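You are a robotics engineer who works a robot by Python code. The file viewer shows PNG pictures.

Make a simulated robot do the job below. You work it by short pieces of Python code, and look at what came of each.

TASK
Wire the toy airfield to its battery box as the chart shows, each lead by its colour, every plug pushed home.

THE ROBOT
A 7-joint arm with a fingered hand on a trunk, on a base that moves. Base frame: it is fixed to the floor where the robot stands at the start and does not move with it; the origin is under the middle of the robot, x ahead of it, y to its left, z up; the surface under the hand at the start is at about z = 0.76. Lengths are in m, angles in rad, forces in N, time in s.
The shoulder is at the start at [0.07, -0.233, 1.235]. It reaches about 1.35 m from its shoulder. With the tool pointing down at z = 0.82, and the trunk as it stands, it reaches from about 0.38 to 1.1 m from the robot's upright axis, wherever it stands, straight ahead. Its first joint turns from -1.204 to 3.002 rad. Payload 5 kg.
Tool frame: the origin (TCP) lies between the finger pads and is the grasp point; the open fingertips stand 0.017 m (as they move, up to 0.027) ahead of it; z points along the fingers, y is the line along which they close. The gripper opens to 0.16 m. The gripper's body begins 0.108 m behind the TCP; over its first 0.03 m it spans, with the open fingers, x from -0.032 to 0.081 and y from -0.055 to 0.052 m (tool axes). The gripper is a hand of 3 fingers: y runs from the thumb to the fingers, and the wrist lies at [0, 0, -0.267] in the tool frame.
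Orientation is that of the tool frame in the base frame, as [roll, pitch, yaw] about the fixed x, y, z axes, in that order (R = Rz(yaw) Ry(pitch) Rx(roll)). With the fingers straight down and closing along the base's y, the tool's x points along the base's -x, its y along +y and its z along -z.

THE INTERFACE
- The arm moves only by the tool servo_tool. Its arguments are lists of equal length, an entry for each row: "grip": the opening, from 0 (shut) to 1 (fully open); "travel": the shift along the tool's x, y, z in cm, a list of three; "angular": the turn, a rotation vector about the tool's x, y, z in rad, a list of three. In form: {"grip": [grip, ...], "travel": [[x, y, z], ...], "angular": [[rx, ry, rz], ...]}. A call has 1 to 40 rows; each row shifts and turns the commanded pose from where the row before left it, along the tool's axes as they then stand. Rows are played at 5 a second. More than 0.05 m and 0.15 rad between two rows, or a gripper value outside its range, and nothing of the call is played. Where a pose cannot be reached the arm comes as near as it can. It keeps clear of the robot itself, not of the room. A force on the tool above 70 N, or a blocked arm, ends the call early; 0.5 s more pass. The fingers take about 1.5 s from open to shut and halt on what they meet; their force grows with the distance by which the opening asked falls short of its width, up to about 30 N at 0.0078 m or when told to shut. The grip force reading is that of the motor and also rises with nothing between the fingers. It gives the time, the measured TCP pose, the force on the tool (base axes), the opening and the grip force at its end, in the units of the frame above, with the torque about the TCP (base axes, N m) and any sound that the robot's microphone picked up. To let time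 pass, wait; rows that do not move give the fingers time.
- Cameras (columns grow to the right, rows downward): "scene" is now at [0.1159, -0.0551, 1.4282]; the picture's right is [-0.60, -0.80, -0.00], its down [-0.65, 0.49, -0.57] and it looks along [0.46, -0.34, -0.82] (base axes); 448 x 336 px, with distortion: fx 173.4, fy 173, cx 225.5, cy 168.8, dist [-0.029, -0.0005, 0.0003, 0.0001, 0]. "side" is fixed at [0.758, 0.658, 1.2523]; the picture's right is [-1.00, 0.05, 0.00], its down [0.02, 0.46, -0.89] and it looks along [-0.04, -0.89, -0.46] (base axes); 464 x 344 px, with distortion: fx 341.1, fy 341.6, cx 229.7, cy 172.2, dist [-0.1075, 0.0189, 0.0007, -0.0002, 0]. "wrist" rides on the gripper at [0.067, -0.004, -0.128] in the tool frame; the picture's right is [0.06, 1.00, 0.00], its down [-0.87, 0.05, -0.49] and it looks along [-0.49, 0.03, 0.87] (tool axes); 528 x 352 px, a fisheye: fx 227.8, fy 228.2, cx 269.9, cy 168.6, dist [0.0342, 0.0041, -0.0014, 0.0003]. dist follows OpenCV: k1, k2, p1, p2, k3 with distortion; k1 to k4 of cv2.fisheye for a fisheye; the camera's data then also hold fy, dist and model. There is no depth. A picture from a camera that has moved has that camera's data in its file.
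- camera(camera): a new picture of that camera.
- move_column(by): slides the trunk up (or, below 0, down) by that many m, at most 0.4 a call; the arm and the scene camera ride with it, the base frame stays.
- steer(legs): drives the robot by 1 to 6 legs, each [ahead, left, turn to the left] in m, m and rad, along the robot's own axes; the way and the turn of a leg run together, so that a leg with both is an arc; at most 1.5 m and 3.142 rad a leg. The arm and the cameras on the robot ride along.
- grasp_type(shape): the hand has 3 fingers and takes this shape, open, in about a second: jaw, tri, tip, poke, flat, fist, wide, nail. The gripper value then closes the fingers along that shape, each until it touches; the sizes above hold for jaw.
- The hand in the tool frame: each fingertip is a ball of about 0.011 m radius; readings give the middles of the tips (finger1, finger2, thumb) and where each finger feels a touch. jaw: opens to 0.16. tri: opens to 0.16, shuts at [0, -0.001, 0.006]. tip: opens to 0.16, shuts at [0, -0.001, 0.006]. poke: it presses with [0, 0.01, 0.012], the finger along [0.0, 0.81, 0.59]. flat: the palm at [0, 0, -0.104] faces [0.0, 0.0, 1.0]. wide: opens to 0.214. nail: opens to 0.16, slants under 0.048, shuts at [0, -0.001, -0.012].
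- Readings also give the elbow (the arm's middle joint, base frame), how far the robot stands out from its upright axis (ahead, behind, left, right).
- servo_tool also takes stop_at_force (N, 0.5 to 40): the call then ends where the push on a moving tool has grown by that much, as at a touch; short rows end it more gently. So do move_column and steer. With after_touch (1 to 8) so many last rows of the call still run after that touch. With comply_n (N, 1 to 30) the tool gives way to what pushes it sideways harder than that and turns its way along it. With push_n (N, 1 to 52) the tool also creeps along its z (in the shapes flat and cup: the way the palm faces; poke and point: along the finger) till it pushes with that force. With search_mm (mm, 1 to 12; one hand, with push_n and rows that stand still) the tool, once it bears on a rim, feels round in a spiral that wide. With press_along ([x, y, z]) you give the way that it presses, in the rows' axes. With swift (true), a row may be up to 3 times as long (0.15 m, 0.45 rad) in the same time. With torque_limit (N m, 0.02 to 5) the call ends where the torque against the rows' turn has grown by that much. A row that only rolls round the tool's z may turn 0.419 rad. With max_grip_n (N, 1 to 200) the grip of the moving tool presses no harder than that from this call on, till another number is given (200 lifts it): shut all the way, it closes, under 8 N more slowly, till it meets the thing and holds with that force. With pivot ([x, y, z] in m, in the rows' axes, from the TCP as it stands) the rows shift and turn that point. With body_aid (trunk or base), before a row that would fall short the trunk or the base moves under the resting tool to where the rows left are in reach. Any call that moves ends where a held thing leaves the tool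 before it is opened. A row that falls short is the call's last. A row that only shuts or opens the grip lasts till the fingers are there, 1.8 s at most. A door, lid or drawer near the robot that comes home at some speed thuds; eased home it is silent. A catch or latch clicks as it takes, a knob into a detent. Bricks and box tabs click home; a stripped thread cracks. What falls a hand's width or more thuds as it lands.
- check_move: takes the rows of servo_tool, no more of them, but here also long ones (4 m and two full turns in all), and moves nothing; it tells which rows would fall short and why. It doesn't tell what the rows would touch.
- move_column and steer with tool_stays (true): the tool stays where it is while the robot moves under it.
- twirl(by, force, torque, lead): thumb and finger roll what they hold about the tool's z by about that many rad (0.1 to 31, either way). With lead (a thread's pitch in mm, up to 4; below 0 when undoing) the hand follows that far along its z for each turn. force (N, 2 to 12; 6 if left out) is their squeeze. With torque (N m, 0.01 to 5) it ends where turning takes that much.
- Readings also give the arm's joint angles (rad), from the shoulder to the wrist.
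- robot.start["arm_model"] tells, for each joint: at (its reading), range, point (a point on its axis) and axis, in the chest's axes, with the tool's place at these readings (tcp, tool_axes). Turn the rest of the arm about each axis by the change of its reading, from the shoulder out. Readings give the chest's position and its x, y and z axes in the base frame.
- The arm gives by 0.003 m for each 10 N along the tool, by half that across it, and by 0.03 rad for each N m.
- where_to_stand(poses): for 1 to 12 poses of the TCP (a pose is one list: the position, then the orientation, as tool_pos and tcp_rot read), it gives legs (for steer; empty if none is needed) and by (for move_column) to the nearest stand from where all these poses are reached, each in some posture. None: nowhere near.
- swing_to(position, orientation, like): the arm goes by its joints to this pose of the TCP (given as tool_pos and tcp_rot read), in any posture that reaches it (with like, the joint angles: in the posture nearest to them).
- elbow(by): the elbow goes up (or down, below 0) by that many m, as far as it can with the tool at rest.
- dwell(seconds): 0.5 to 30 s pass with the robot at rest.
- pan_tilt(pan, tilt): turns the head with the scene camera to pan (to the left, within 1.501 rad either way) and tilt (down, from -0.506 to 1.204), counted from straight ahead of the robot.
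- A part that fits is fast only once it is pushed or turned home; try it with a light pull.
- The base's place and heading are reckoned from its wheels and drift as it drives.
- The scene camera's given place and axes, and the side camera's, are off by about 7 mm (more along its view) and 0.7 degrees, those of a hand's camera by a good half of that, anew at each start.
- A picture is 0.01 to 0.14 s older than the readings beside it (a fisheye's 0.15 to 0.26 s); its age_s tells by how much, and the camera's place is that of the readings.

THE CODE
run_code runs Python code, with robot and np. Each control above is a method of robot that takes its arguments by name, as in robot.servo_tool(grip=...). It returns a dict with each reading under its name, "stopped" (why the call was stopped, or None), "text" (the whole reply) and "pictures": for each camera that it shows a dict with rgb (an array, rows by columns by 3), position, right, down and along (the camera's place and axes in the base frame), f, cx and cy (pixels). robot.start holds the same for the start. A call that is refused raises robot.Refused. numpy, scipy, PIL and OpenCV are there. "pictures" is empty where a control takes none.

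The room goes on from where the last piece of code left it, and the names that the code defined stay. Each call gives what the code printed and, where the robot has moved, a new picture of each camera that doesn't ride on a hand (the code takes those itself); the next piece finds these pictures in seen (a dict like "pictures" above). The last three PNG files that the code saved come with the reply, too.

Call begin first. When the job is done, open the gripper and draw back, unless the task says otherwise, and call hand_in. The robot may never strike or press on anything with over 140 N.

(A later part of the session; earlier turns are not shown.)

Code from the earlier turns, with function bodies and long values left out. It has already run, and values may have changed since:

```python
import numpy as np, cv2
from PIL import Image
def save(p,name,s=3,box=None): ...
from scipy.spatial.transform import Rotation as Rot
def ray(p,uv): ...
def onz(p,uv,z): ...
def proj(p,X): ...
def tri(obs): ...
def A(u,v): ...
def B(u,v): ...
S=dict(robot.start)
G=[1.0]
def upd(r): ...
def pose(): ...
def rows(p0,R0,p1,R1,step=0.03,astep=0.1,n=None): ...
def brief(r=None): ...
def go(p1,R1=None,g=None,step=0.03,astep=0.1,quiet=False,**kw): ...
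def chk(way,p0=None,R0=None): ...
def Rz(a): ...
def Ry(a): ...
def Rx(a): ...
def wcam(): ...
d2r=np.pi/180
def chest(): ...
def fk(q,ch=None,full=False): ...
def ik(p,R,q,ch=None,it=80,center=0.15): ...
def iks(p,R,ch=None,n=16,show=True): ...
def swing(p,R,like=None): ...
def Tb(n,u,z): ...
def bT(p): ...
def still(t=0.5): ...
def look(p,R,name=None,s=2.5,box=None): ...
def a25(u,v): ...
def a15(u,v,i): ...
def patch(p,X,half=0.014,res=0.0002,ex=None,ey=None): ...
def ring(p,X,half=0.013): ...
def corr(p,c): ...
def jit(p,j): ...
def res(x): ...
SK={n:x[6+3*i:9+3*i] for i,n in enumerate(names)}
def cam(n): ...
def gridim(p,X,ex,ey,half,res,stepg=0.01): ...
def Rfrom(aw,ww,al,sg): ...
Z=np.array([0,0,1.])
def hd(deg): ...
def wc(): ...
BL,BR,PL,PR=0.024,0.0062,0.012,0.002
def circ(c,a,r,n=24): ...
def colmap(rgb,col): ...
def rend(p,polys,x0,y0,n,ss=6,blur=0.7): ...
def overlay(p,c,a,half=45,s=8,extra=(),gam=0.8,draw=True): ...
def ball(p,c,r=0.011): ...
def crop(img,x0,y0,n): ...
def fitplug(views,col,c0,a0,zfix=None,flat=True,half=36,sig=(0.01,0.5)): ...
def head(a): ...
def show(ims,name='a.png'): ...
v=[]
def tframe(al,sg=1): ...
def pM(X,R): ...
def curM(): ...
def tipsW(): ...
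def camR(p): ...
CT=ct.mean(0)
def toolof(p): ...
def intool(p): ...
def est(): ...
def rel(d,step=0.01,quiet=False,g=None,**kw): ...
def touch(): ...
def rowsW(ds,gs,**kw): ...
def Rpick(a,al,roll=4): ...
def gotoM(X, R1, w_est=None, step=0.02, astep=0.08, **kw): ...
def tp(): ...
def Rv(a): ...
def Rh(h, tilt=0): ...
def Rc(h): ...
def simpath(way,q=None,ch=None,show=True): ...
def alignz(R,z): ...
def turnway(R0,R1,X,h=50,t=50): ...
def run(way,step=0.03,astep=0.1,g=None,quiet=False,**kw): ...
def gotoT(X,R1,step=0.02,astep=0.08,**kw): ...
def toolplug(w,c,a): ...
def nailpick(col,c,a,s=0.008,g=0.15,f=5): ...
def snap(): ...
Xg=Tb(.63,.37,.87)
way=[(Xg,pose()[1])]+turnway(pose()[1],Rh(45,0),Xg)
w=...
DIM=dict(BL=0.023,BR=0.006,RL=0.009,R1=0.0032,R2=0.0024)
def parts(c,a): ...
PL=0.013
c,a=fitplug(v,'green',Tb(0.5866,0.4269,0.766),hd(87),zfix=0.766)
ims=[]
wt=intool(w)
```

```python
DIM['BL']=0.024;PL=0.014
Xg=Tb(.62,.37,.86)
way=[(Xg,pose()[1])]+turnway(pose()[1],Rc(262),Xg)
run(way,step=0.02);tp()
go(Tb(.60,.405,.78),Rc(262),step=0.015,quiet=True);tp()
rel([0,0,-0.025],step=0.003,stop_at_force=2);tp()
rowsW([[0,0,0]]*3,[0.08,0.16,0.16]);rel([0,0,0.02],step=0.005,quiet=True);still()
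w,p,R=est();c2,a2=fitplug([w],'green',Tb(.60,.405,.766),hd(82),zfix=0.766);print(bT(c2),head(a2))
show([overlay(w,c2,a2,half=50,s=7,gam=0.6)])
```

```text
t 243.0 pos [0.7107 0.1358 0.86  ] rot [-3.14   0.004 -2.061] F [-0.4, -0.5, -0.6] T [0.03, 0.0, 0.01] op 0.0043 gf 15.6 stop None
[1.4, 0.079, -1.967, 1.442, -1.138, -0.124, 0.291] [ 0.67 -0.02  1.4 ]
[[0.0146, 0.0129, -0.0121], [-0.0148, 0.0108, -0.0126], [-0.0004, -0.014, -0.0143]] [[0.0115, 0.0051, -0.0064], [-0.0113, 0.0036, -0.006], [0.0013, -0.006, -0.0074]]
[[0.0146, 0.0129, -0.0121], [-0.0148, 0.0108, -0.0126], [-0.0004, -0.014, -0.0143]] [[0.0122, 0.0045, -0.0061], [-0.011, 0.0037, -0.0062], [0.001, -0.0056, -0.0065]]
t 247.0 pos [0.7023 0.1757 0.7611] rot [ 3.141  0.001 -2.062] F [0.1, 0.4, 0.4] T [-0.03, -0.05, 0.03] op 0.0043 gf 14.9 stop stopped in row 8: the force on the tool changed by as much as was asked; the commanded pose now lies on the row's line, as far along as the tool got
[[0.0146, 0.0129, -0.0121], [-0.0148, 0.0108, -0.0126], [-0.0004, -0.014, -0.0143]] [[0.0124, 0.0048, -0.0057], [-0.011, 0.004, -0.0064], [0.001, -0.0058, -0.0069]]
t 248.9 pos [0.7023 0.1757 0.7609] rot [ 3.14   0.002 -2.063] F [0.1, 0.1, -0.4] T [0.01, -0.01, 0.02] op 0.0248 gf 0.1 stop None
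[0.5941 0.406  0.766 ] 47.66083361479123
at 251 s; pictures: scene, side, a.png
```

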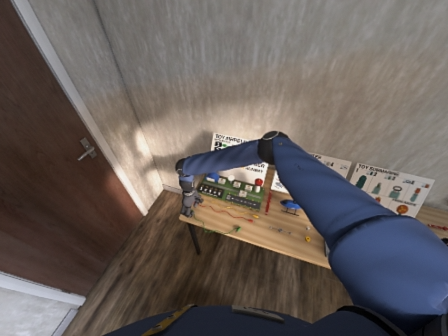

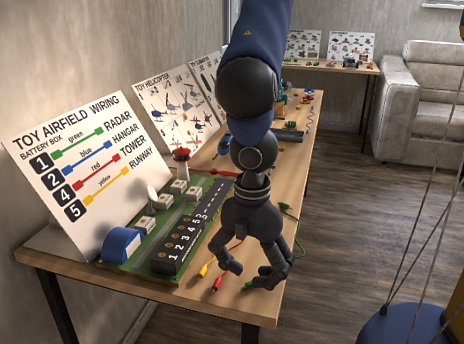

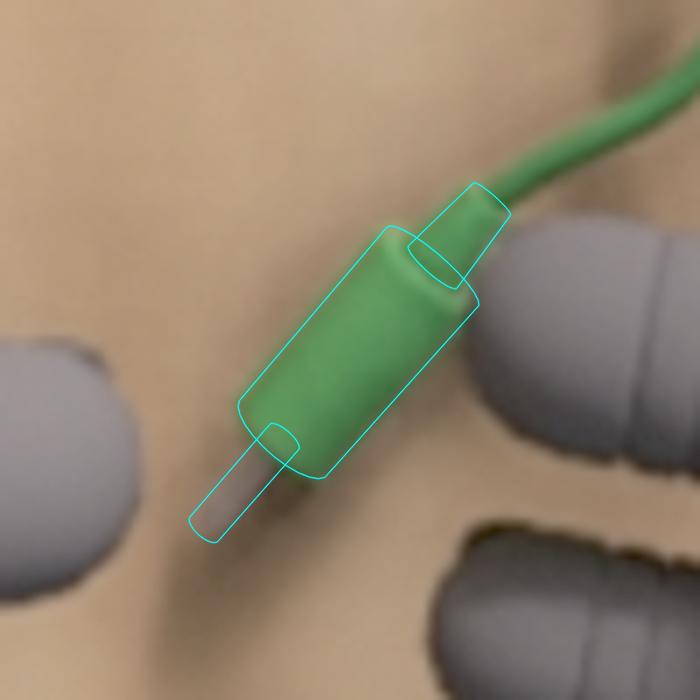

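```python
go(Tb(.62,.33,.93),Rc(250),quiet=True);still();w,p,R=est();save(w,'a.png',2.5);save(cam('side'),'b.png',5,(170,160,350,330))
```

```text
at 253 s; pictures: scene, side, a.png, b.png
```

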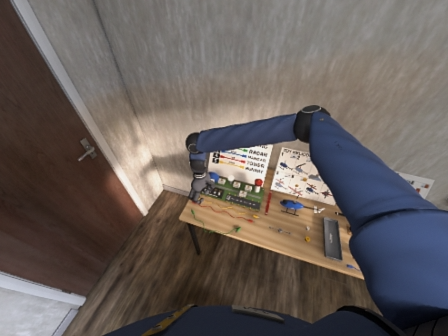

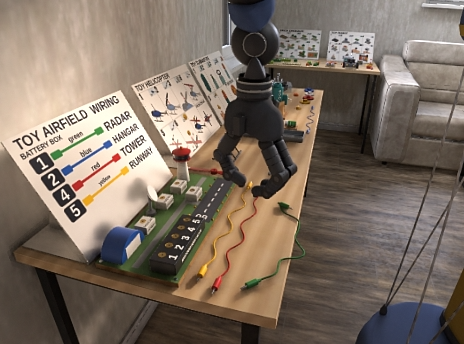

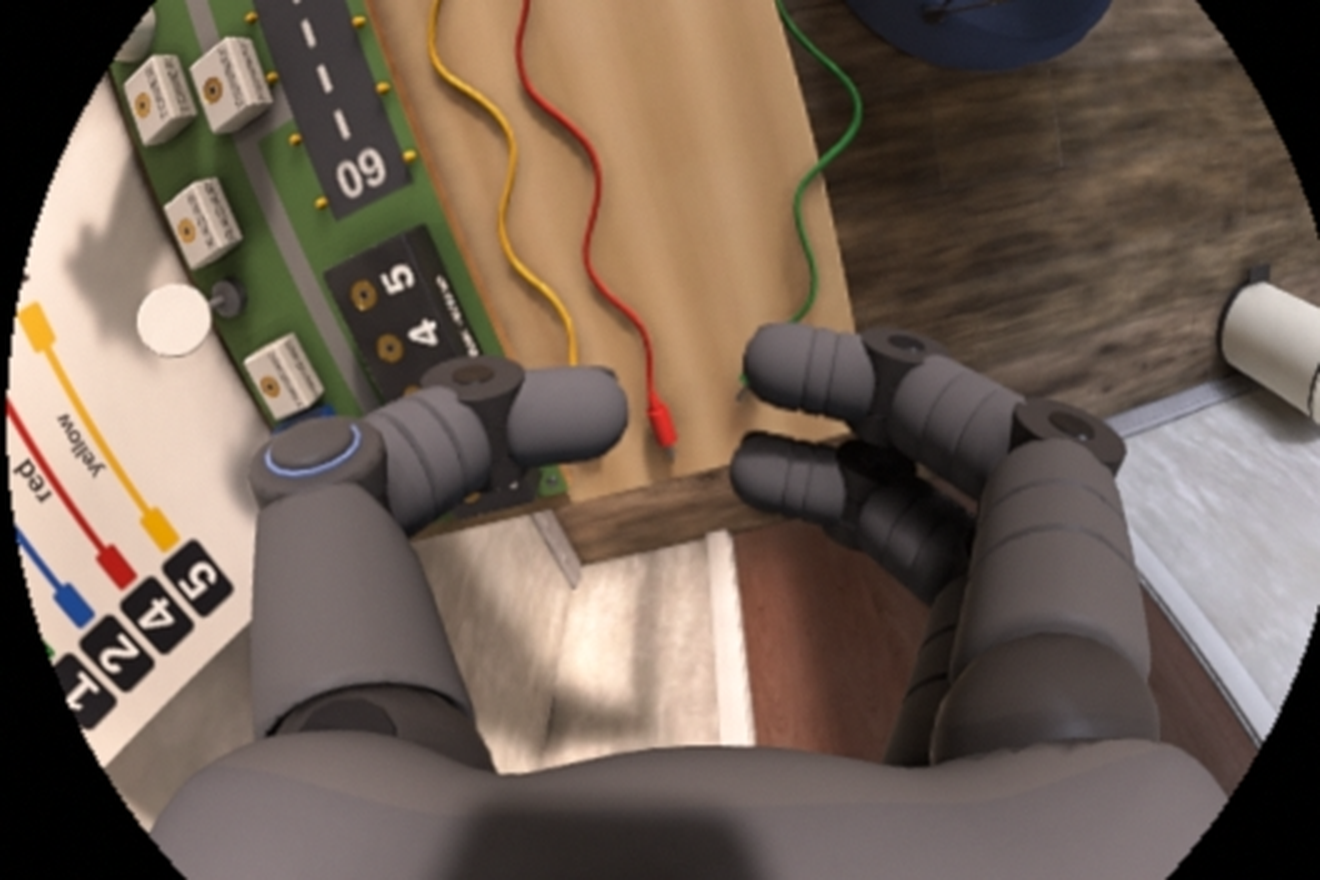

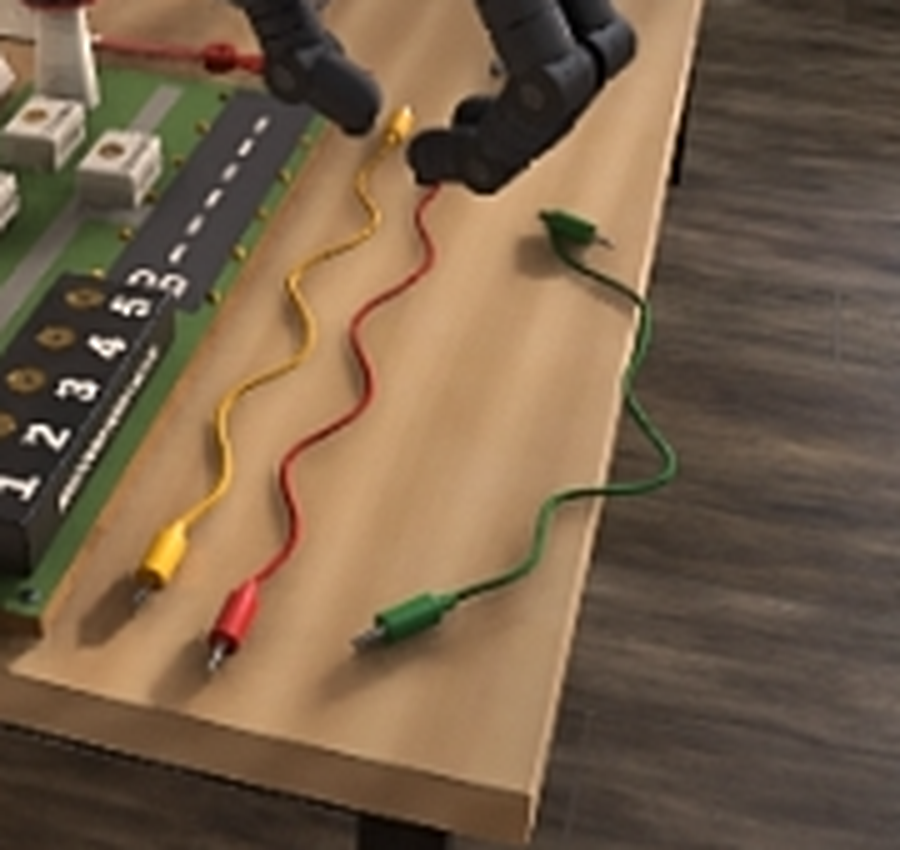

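```python
go(np.r_[c2[:2],0.80],Rv(a2),quiet=True);still()
w,p,R=est();c2,a2=fitplug([w],'green',c2,a2,zfix=0.766)
c2,a2,i1=nailpick('green',c2,a2,s=0.008)
rowsW([[0,0,0]]*8,[0.15]*8,push_n=3);tp()
rowsW([[0,0,0]]*10,[0.0]*10,push_n=3,max_grip_n=15);tp()
w,p,R=est();i2=overlay(w,p+R@np.array([-0.005,0,-0.008]),None,half=50,s=7,gam=0.6)
show([i1,i2]);save(cam('side'),'b.png',8,(190,220,330,330))
```

```text
plug [0.5932 0.4067 0.766 ] 47.82725488887552 (array([-0.0072, -0.0023,  0.0094]), array([-1.    ,  0.0031, -0.0006]))
plug [0.5944 0.4059 0.766 ] 47.482950954489446 (array([-0.0077, -0.0009, -0.0016]), array([-0.9999, -0.013 , -0.0047]))
t 259.8 pos [0.6911 0.1769 0.7594] rot [-3.135 -0.007 -2.649] F [-0.6, -0.3, 1.2] T [-0.03, 0.01, 0.01] op 0.0245 gf 0.0 stop None
[[0.015, 0.0235, -0.0115], [-0.0154, 0.0222, -0.0124], [0.0001, -0.0233, -0.0132]] [None, [-0.0168, 0.0204, -0.0008], None]
t 261.6 pos [0.6911 0.1772 0.7592] rot [-3.137 -0.006 -2.649] F [-0.9, -0.6, 3.0] T [0.05, 0.03, 0.03] op 0.0233 gf 0.0 stop None
[[0.0151, 0.0223, -0.0125], [-0.0154, 0.0222, -0.0124], [0.0001, -0.0233, -0.0132]] [[0.0135, 0.0187, -0.0008], [-0.017, 0.0181, -0.0009], [0.0003, -0.0246, -0.0011]]
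t 263.8 pos [0.6899 0.1761 0.7585] rot [-3.135 -0.006 -2.651] F [-0.3, -0.8, 3.1] T [0.01, -0.01, 0.01] op 0.0045 gf 14.9 stop None
[[0.0142, 0.0114, -0.0122], [-0.015, 0.0122, -0.0117], [0.0003, -0.0152, -0.0134]] [[0.0135, 0.0044, -0.0086], [-0.0138, 0.005, -0.0081], [-0.0009, -0.0068, -0.0114]]
at 264 s; pictures: scene, side, a.png, b.png
```

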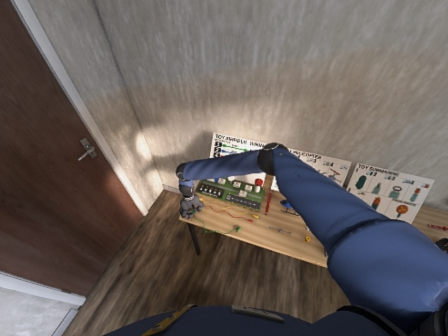

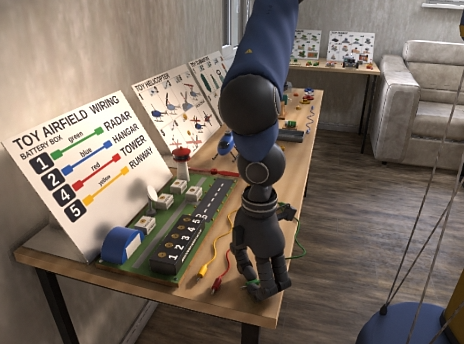

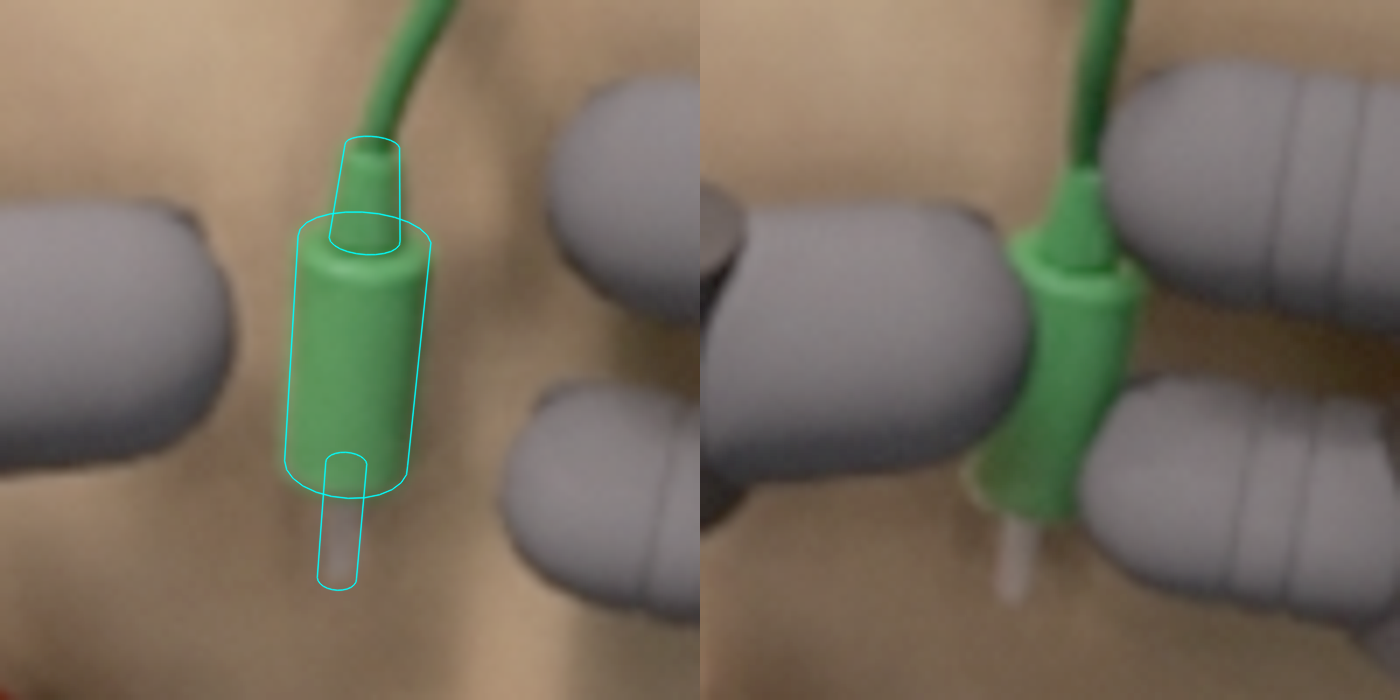

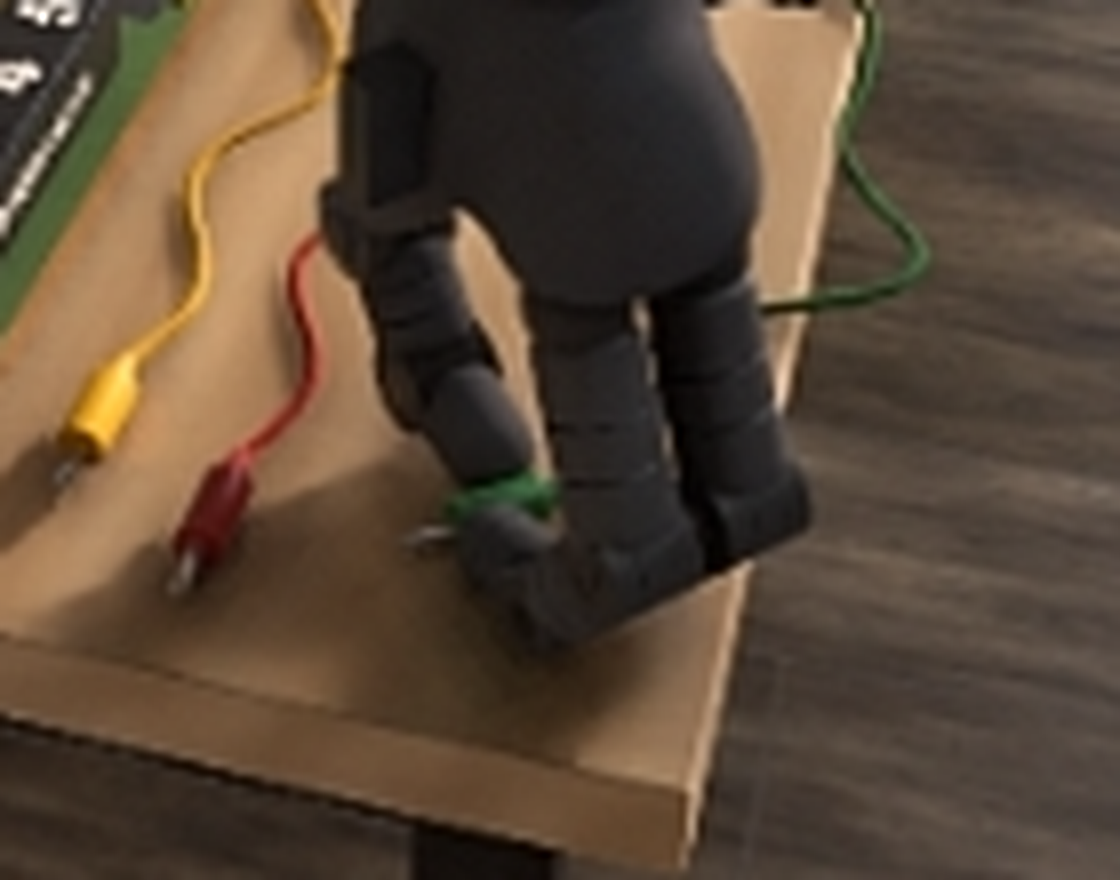

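```python
rel([0,0,0.012],step=0.006);tp()
ims=[]
def hv(half=45,s=5):
    w,p,R=est();return overlay(intool(w),np.array([-0.006,0,-0.008]),None,half=half,s=s,gam=0.55)
if not S['stopped']:
    ims.append(hv())
    rel(Tb(0.02,0.02,0),step=0.01);tp()
    for i in range(2):
        still(2);tp();print(S['opening'],S['gripper_force']);ims.append(hv())
else: ims.append(hv())
show(ims)
```

```text
t 264.7 pos [0.6893 0.1765 0.7684] rot [-3.135 -0.006 -2.651] F [0.3, -0.2, -0.3] T [0.0, 0.02, 0.01] op 0.0043 gf 15.4 stop None
[[0.0142, 0.0114, -0.0122], [-0.015, 0.0122, -0.0117], [-0.0003, -0.0151, -0.0131]] [[0.0143, 0.0041, -0.0076], [-0.0138, 0.0039, -0.0094], [-0.0009, -0.007, -0.0101]]
t 265.7 pos [0.7145 0.1874 0.7702] rot [-3.135 -0.001 -2.649] F [-0.2, 0.0, 0.6] T [0.0, 0.05, 0.0] op 0.0035 gf 15.2 stop None
[[0.0142, 0.0114, -0.0122], [-0.0153, 0.0113, -0.0121], [-0.0001, -0.0155, -0.0137]] [[0.013, 0.0026, -0.0042], [-0.0143, 0.005, -0.01], [-0.0025, -0.0063, -0.0073]]
[[0.0142, 0.0114, -0.0122], [-0.0153, 0.0113, -0.0121], [-0.0001, -0.0155, -0.0137]] [[0.0129, 0.0026, -0.004], [-0.0141, 0.004, -0.0105], [-0.0024, -0.0062, -0.0077]]
0.0035 15.1
[[0.0142, 0.0114, -0.0122], [-0.0153, 0.0113, -0.0121], [-0.0001, -0.0155, -0.0137]] [[0.0127, 0.0037, -0.0044], [-0.0143, 0.0042, -0.0101], [-0.0033, -0.0058, -0.0073]]
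0.0035 15.6
at 270 s; pictures: scene, side, a.png
```

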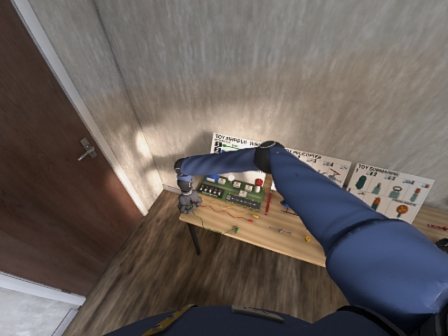

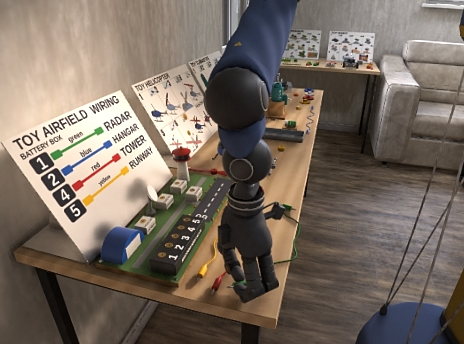

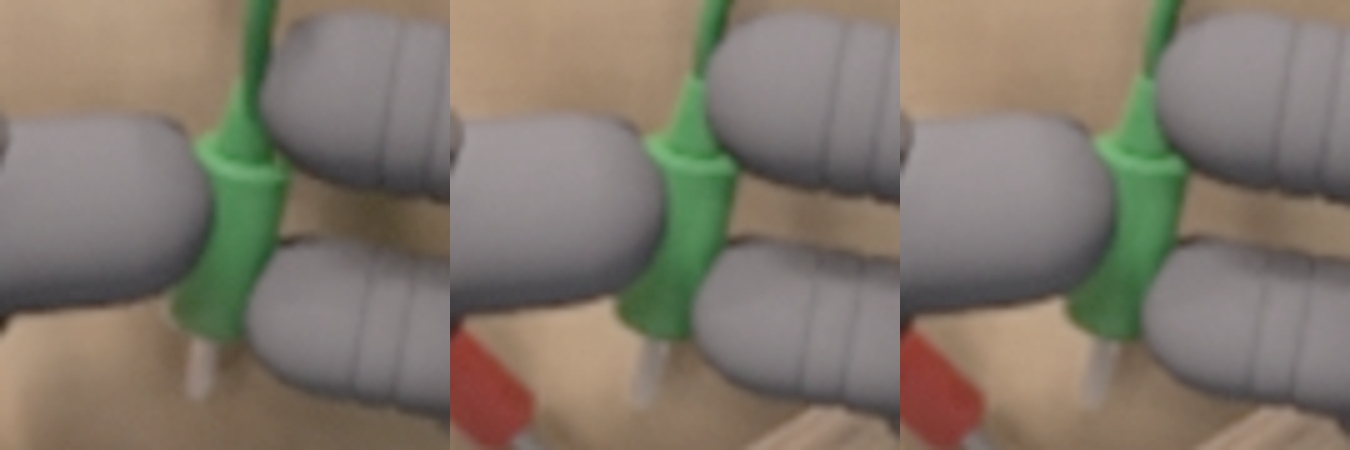

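```python
Rl=Rh(45,0)@Rz(-10*d2r);print(Rl[:,1])
if Rl[2,1]<0: Rl=Rh(45,0)@Rz(10*d2r)
tipT=np.array([-0.0336,-0.007,-0.012])
Xg=Tb(.69,.40,.87)
way=[(Tb(.63,.42,.81),pose()[1]),(Xg,pose()[1])]+turnway(pose()[1],Rl,Xg)+[(SK['s1']+0.025*Z-Rl@tipT,Rl),(SK['s1']+0.012*Z-Rl@tipT,Rl)]
run(way,step=0.025,astep=0.13);still(0.5);tp()
w,p,R=est()
def ringpts(X,r): return circ(np.array(X),Z,r,32)
def tview(w,c,a,half=45,s=9,gam=0.5,extra=()):
    p,R=toolof(w);return [overlay(w,p+R@c,R@a,half=half,s=s,gam=gam,draw=d,extra=extra) for d in (False,True)]
aT=np.array([-0.965,-0.19,-0.17]);aT/=np.linalg.norm(aT);cT=tipT-0.026*aT
show(tview(w,cT,aT,half=55,s=7,extra=[ringpts(SK['s1'],0.0075)]));save(cam('side'),'b.png',5,(110,160,350,330))
```

```text
[ 0.4162 -0.8925  0.1736]
t 280.4 pos [0.8864 0.1313 0.8463] rot [ 1.555 -1.396  2.021] F [0.6, -0.7, 0.6] T [0.01, 0.02, 0.0] op 0.0028 gf 14.8 stop None
[0.506, 0.253, -1.326, 1.22, 0.705, -0.059, 2.094] [ 0.44 -0.2   1.03]
[[0.0151, 0.0102, -0.012], [-0.0153, 0.0113, -0.0121], [0.0003, -0.0139, -0.0135]] [[0.0119, 0.0029, -0.0027], [-0.0137, 0.0033, -0.0081], [-0.0035, -0.0056, -0.0074]]
at 281 s; pictures: scene, side, a.png, b.png
```

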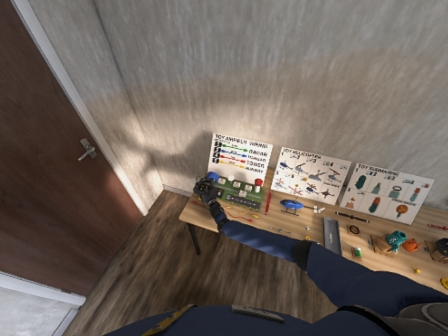

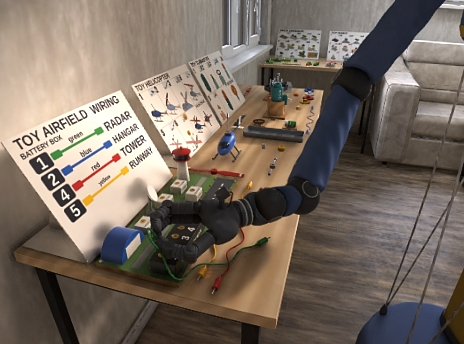

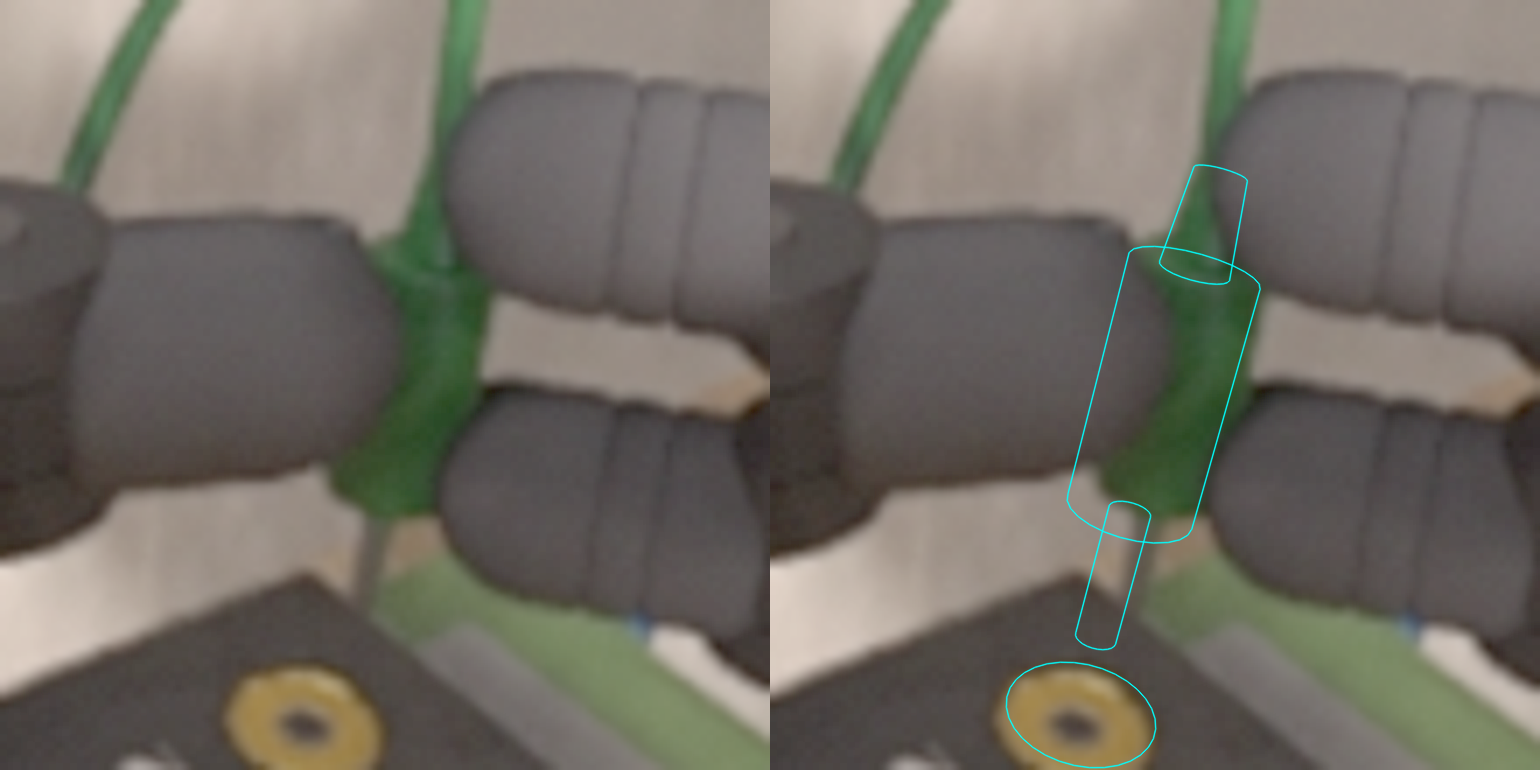

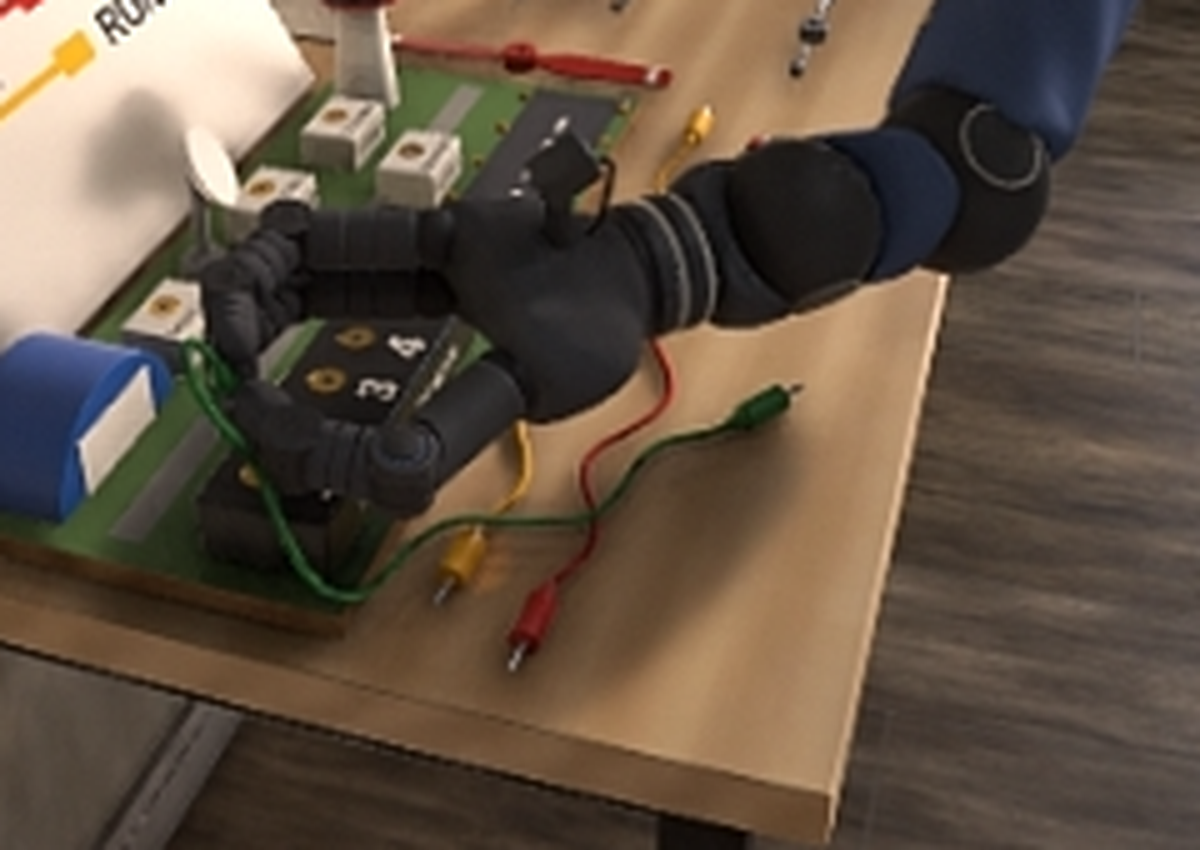

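```python
def unz(w,X,half,s,xy):
    uv=proj(w,X);return ((xy[0]+0.5)/s-0.5+int(uv[0])-half,(xy[1]+0.5)/s-0.5+int(uv[1])-half)
pw,Rw=toolof(w)
tipuv=unz(w,pw+Rw@cT,55,7,(366,610));holeuv=unz(w,pw+Rw@cT,55,7,(304,727))
def ontool(uv,z):
    q=intool(w);d=ray(q,uv);return CT+d*(z-CT[2])/d[2]
tipT=ontool(tipuv,-0.009);H=onz(w,holeuv,0.802);print(tipT,bT(H),bT(pw+Rw@tipT))
d=H-(pw+Rw@tipT)
rel([d[0],d[1],d[2]+0.004],step=0.005,quiet=True)
rel([0,0,-0.012],step=0.001,stop_at_force=2.5);tp()
def sview(X,half=40,s=9,gam=0.55):
    global w,p,R
    w,p,R=est();pw,Rw=toolof(w);tip=pw+Rw@tipT
    print('tip',bT(tip),'rel',bT(tip-X)*1000)
    return overlay(w,tip+0.006*Z,None,half=half,s=s,gam=gam)
still(0.5);print(S['mean force'])
show([sview(H)])
```

```text
[-0.0323 -0.0032 -0.009 ] [0.7752 0.4172 0.802 ] [0.7835 0.42   0.8115]
t 284.9 pos [0.8777 0.1311 0.8335] rot [ 1.568 -1.395  2.008] F [-0.7, -0.6, -0.6] T [0.0, 0.04, 0.03] op 0.0026 gf 15.0 stop stopped in row 11: the force on the tool changed by as much as was asked; the commanded pose now lies on the row's line, as far along as the tool got
[[0.0151, 0.0102, -0.012], [-0.0148, 0.0119, -0.012], [0.0003, -0.0139, -0.0135]] [[0.012, 0.0032, -0.0047], [-0.013, 0.0047, -0.0075], [-0.0034, -0.006, -0.0061]]
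[0.34, -0.08, -0.13]
tip [0.7754 0.4166 0.802 ] rel [ 0.1632 -0.641  -0.0148]
at 285 s; pictures: scene, side, a.png
```

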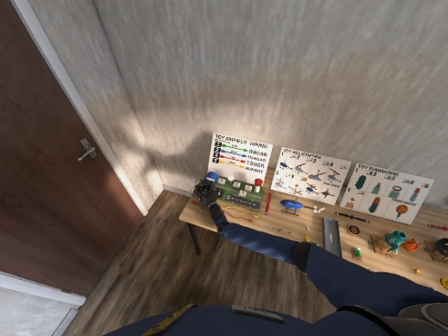

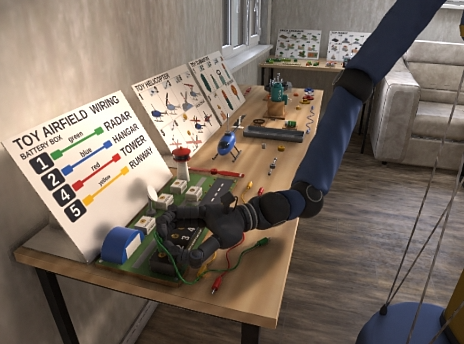

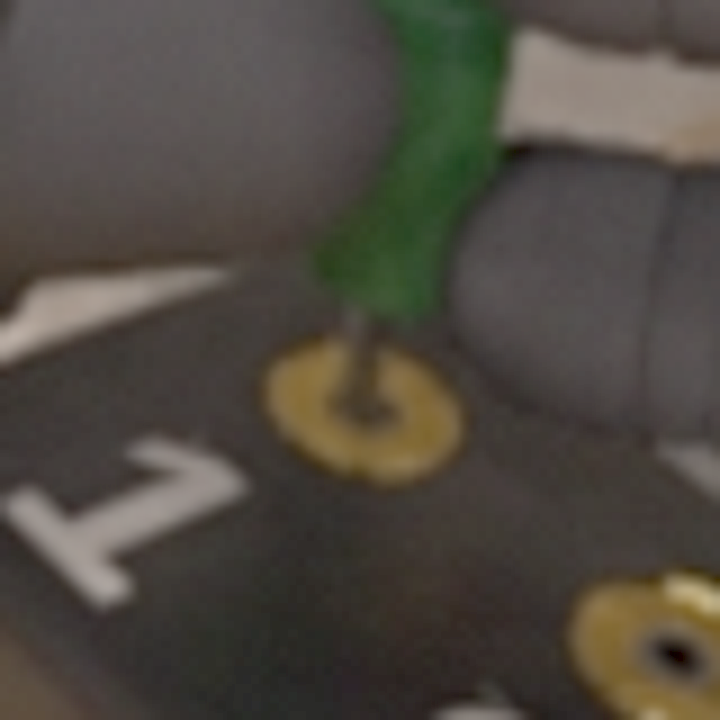

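```python
f=hd(45);rt=hd(-45)
rel(-0.0012*f+0.0005*rt,quiet=True)
rel(-0.008*Z-0.001*f,step=0.001,stop_at_force=5);tp()
still(0.5);print(S['mean force'])
show([sview(H)])
```

```text
t 287.8 pos [0.876  0.1308 0.828 ] rot [ 1.555 -1.398  2.02 ] F [1.4, 1.1, 3.6] T [0.01, -0.05, 0.03] op 0.0023 gf 15.5 stop None
[[0.0151, 0.0091, -0.0128], [-0.015, 0.0129, -0.0108], [0.0003, -0.0139, -0.0135]] [[0.0122, 0.0038, -0.0038], [-0.0109, 0.0041, -0.0052], [-0.0023, -0.0061, -0.0053]]
[2.02, 1.11, 4.23]
tip [0.7738 0.4161 0.7954] rel [-1.3725 -1.0886 -6.587 ]
at 288 s; pictures: scene, side, a.png
```

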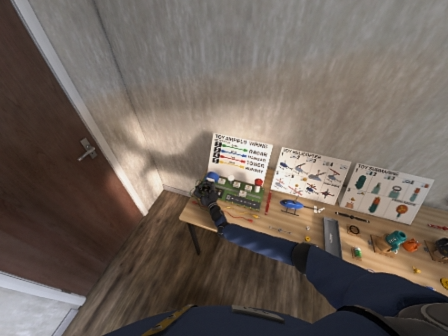

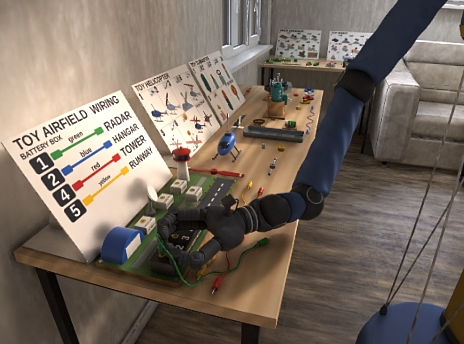

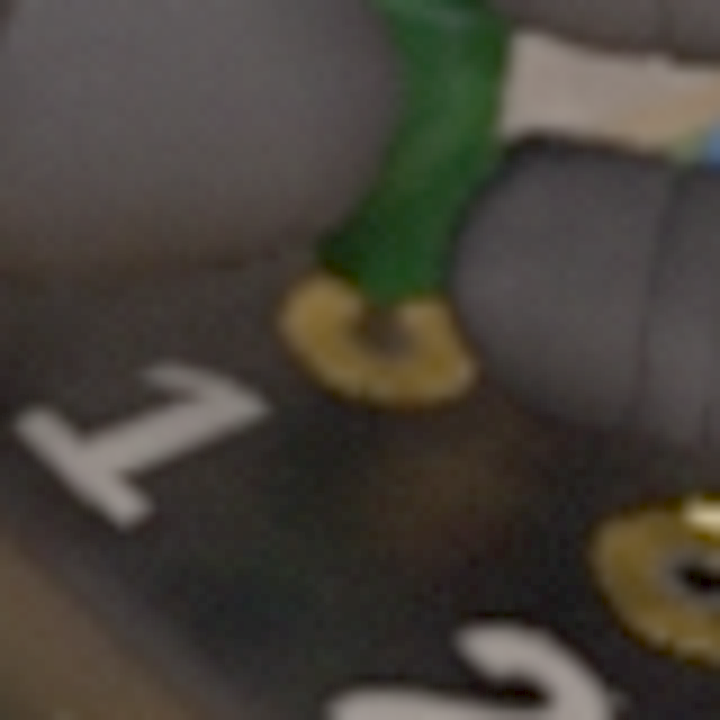

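```python
rel(0.0006*f,quiet=True);still(0.5);print(S['mean force'])
rel(-0.005*Z,step=0.001,stop_at_force=6);tp()
still(0.5);print(S['mean force'],[l for l in S['text'].split('\n')][-2:])
show([sview(H)])
```

```text
[0.65, -0.04, 3.71]
t 291.2 pos [0.8754 0.1311 0.8306] rot [ 1.498 -1.402  2.079] F [-1.4, -0.5, 3.7] T [-0.06, 0.14, 0.01] op 0.0023 gf 14.5 stop stopped in row 6: the arm was blocked (forearm on something outside); the commanded pose is now the measured one
[[0.0147, 0.0089, -0.0115], [-0.015, 0.0119, -0.0117], [0.0003, -0.0139, -0.0135]] [[0.0122, 0.0023, -0.0038], [-0.0128, 0.004, -0.0046], [-0.0014, -0.0064, -0.0046]]
[-1.0, -1.2, 3.25] ['hardest press of base, trunk or arm so far: 78 N', 'stops so far: 1']
tip [0.7763 0.4185 0.7976] rel [ 1.1005  1.2917 -4.3625]
at 292 s; hardest press of base, trunk or arm so far: 78 N; pictures: scene, side, a.png
```

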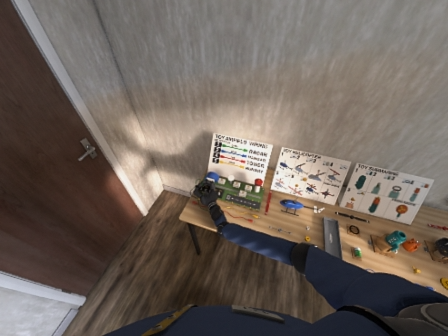

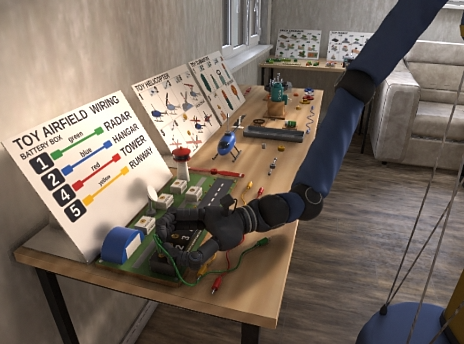

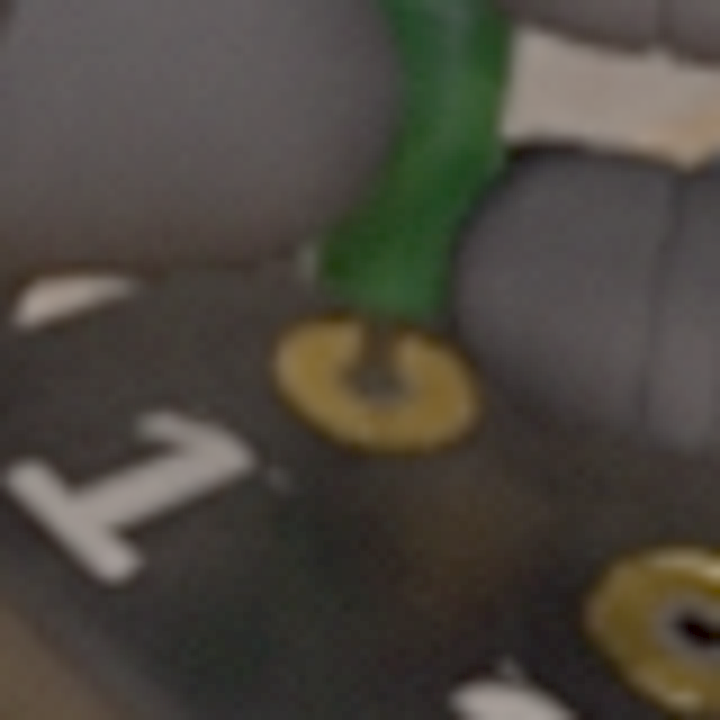

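```python
def pivot(X,axis,ang,d=(0,0,0),n=None,g=None,quiet=False,**kw):
    p0,R0=pose()
    if n is None: n=max(1,int(np.ceil(abs(ang)/(2*d2r))))
    if g is not None: G[0]=g
    T=[];Aa=[];pp,Rr=p0,R0
    for i in range(1,n+1):
        Q=Rot.from_rotvec(np.array(axis)*ang*i/n).as_matrix();p1=X+Q@(p0-X)+np.array(d)*i/n;R1=Q@R0
        t,a=rows(pp,Rr,p1,R1,n=1);T+=t;Aa+=a;pp,Rr=p1,R1
    r=upd(robot.servo_tool(grip=[G[0]]*n,travel=T,angular=Aa,**kw))
    if not quiet or r['stopped']: brief()
    return r
def wrist(): p0,R0=pose();return p0-0.267*R0[:,2]
print(bT(wrist()),bT(S['elbow']))
p0,R0=pose();lf=hd(135)
pivot(p0+R0@np.array([-0.008,0,-0.006]),lf,6*d2r,d=-0.001*Z,n=4);tp()
print(bT(wrist()),S['text'].split('\n')[-3:])
still(0.5);print(S['mean force'])
show([sview(H)]);save(cam('side'),'b.png',5,(110,160,350,330))
```

```text
[0.5917 0.2357 0.8273] [ 0.4294 -0.1941  1.03  ]
t 293.1 pos [0.8801 0.1329 0.8284] rot [ 2.086 -1.377  1.494] F [0.1, 1.4, 4.9] T [0.02, 0.03, -0.03] op 0.0026 gf 15.2 stop None
[[0.0154, 0.0104, -0.0117], [-0.015, 0.0119, -0.0117], [0.0003, -0.0139, -0.0135]] [[0.0117, 0.0034, -0.0041], [-0.0133, 0.0038, -0.007], [-0.0032, -0.0061, -0.005]]
[0.5925 0.2391 0.8537] ['head pan, tilt: [0.0, 0.801]', 'hardest press of base, trunk or arm so far: 78 N', 'stops so far: 1']
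[0.38, 0.93, 5.23]
tip [0.7756 0.4175 0.7962] rel [ 0.3915  0.2556 -5.8123]
at 294 s; hardest press of base, trunk or arm so far: 78 N; pictures: scene, side, a.png, b.png
```

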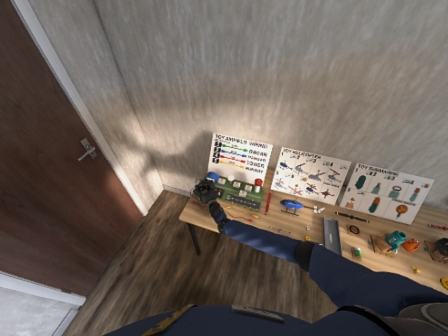

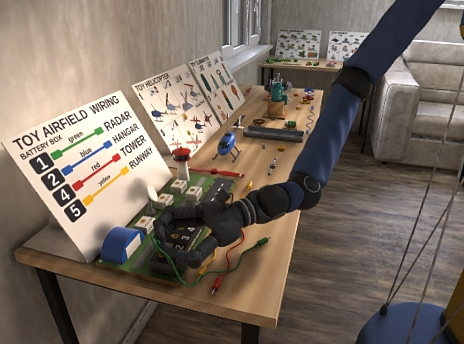

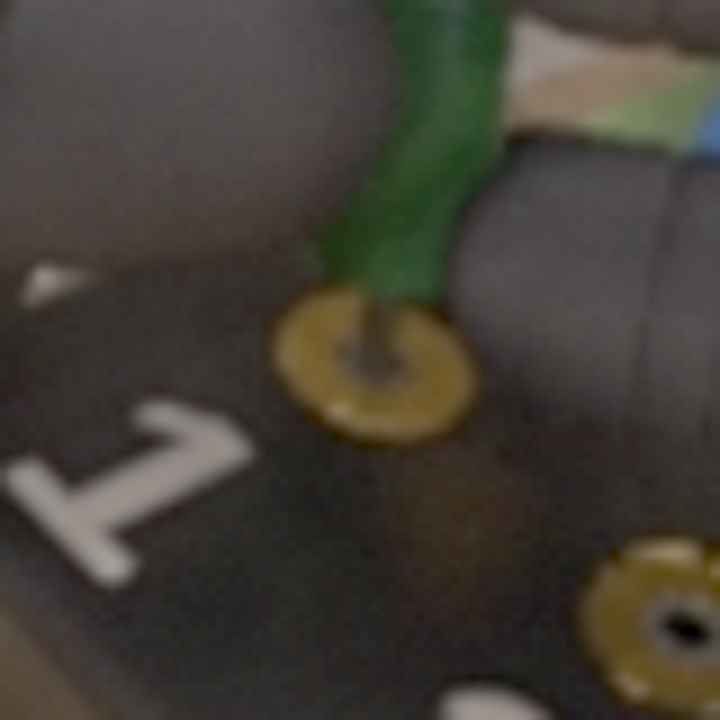

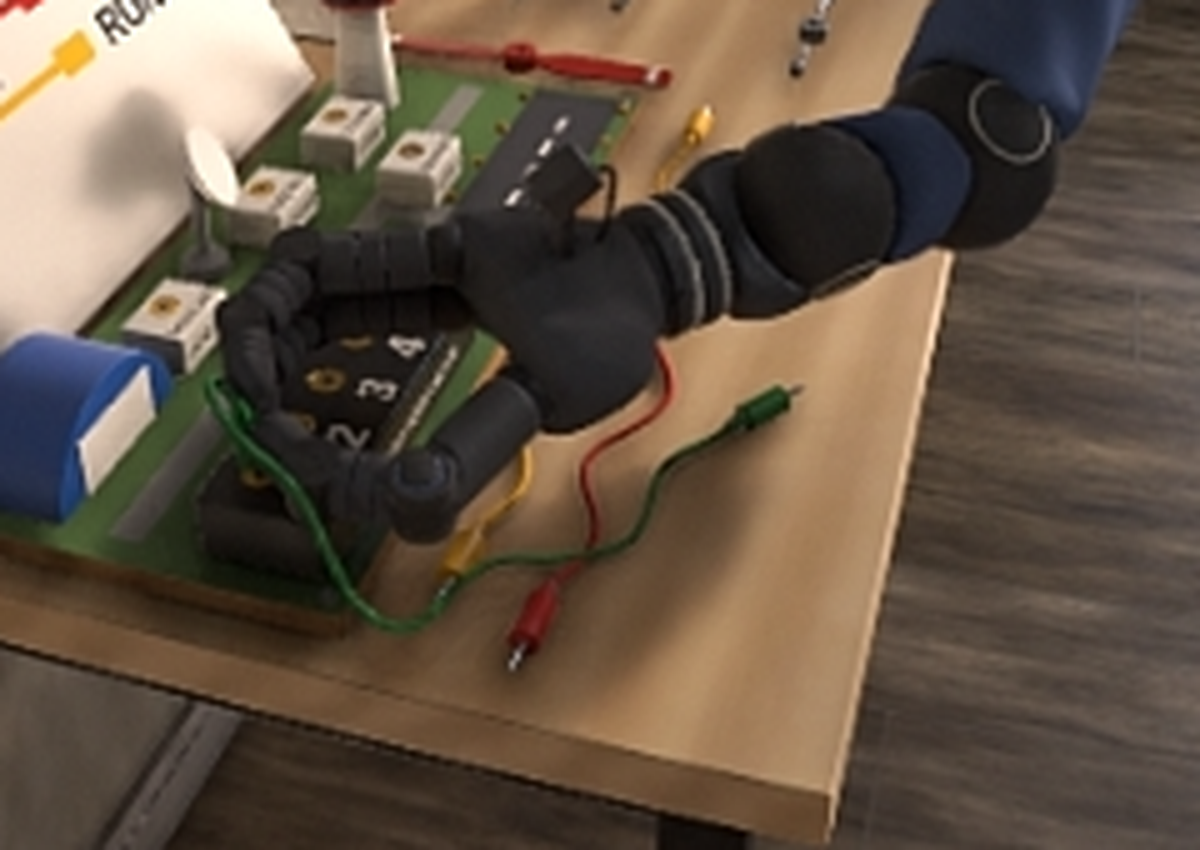

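```python
for i in range(3):
    r=rowsW([-0.001*Z-0.0003*f]*2+[[0,0,0]]*2,[0]*4,stop_at_force=10);print(S['mean force'],S['text'].split('\n')[-4:]);tp()
    if r['stopped'] or S['wrist_force'][2]>10: break
show([sview(H)]);save(cam('side'),'b.png',8,(120,200,240,300))
```

```text
t 294.5 pos [0.8794 0.1349 0.8282] rot [ 2.083 -1.378  1.497] F [0.0, 0.3, 9.8] T [-0.04, 0.04, -0.01] op 0.0026 gf 15.3 stop None
[1.85, 0.55, 9.02] ['chest axes: [[1.0, 0.0, -0.0029], [0.0, 1.0, 0.0024], [0.0029, -0.0024, 1.0]]', 'head pan, tilt: [0.0, 0.801]', 'hardest press of base, trunk or arm so far: 78 N', 'stops so far: 1']
[[0.0154, 0.0104, -0.0117], [-0.015, 0.0119, -0.0117], [0.0003, -0.0139, -0.0135]] [[0.0127, 0.0031, -0.0039], [-0.0136, 0.0038, -0.0067], [-0.003, -0.0057, -0.0053]]
t 295.5 pos [0.8789 0.133  0.8274] rot [ 2.088 -1.38   1.496] F [0.6, 0.9, 12.0] T [-0.03, 0.08, -0.05] op 0.0026 gf 15.1 stop None
[0.14, 1.04, 11.15] ['chest axes: [[1.0, 0.0001, -0.0027], [0.0, 1.0, 0.0023], [0.0027, -0.0023, 1.0]]', 'head pan, tilt: [0.0, 0.801]', 'hardest press of base, trunk or arm so far: 78 N', 'stops so far: 1']
[[0.0154, 0.0104, -0.0117], [-0.015, 0.0119, -0.0117], [0.0003, -0.0139, -0.0135]] [[0.0108, 0.0029, -0.0042], [-0.0127, 0.0035, -0.0059], [-0.0025, -0.0062, -0.0054]]
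tip [0.7745 0.4168 0.7975] rel [-0.6887 -0.3872 -4.5326]
at 296 s; hardest press of base, trunk or arm so far: 78 N; pictures: scene, side, a.png, b.png
```

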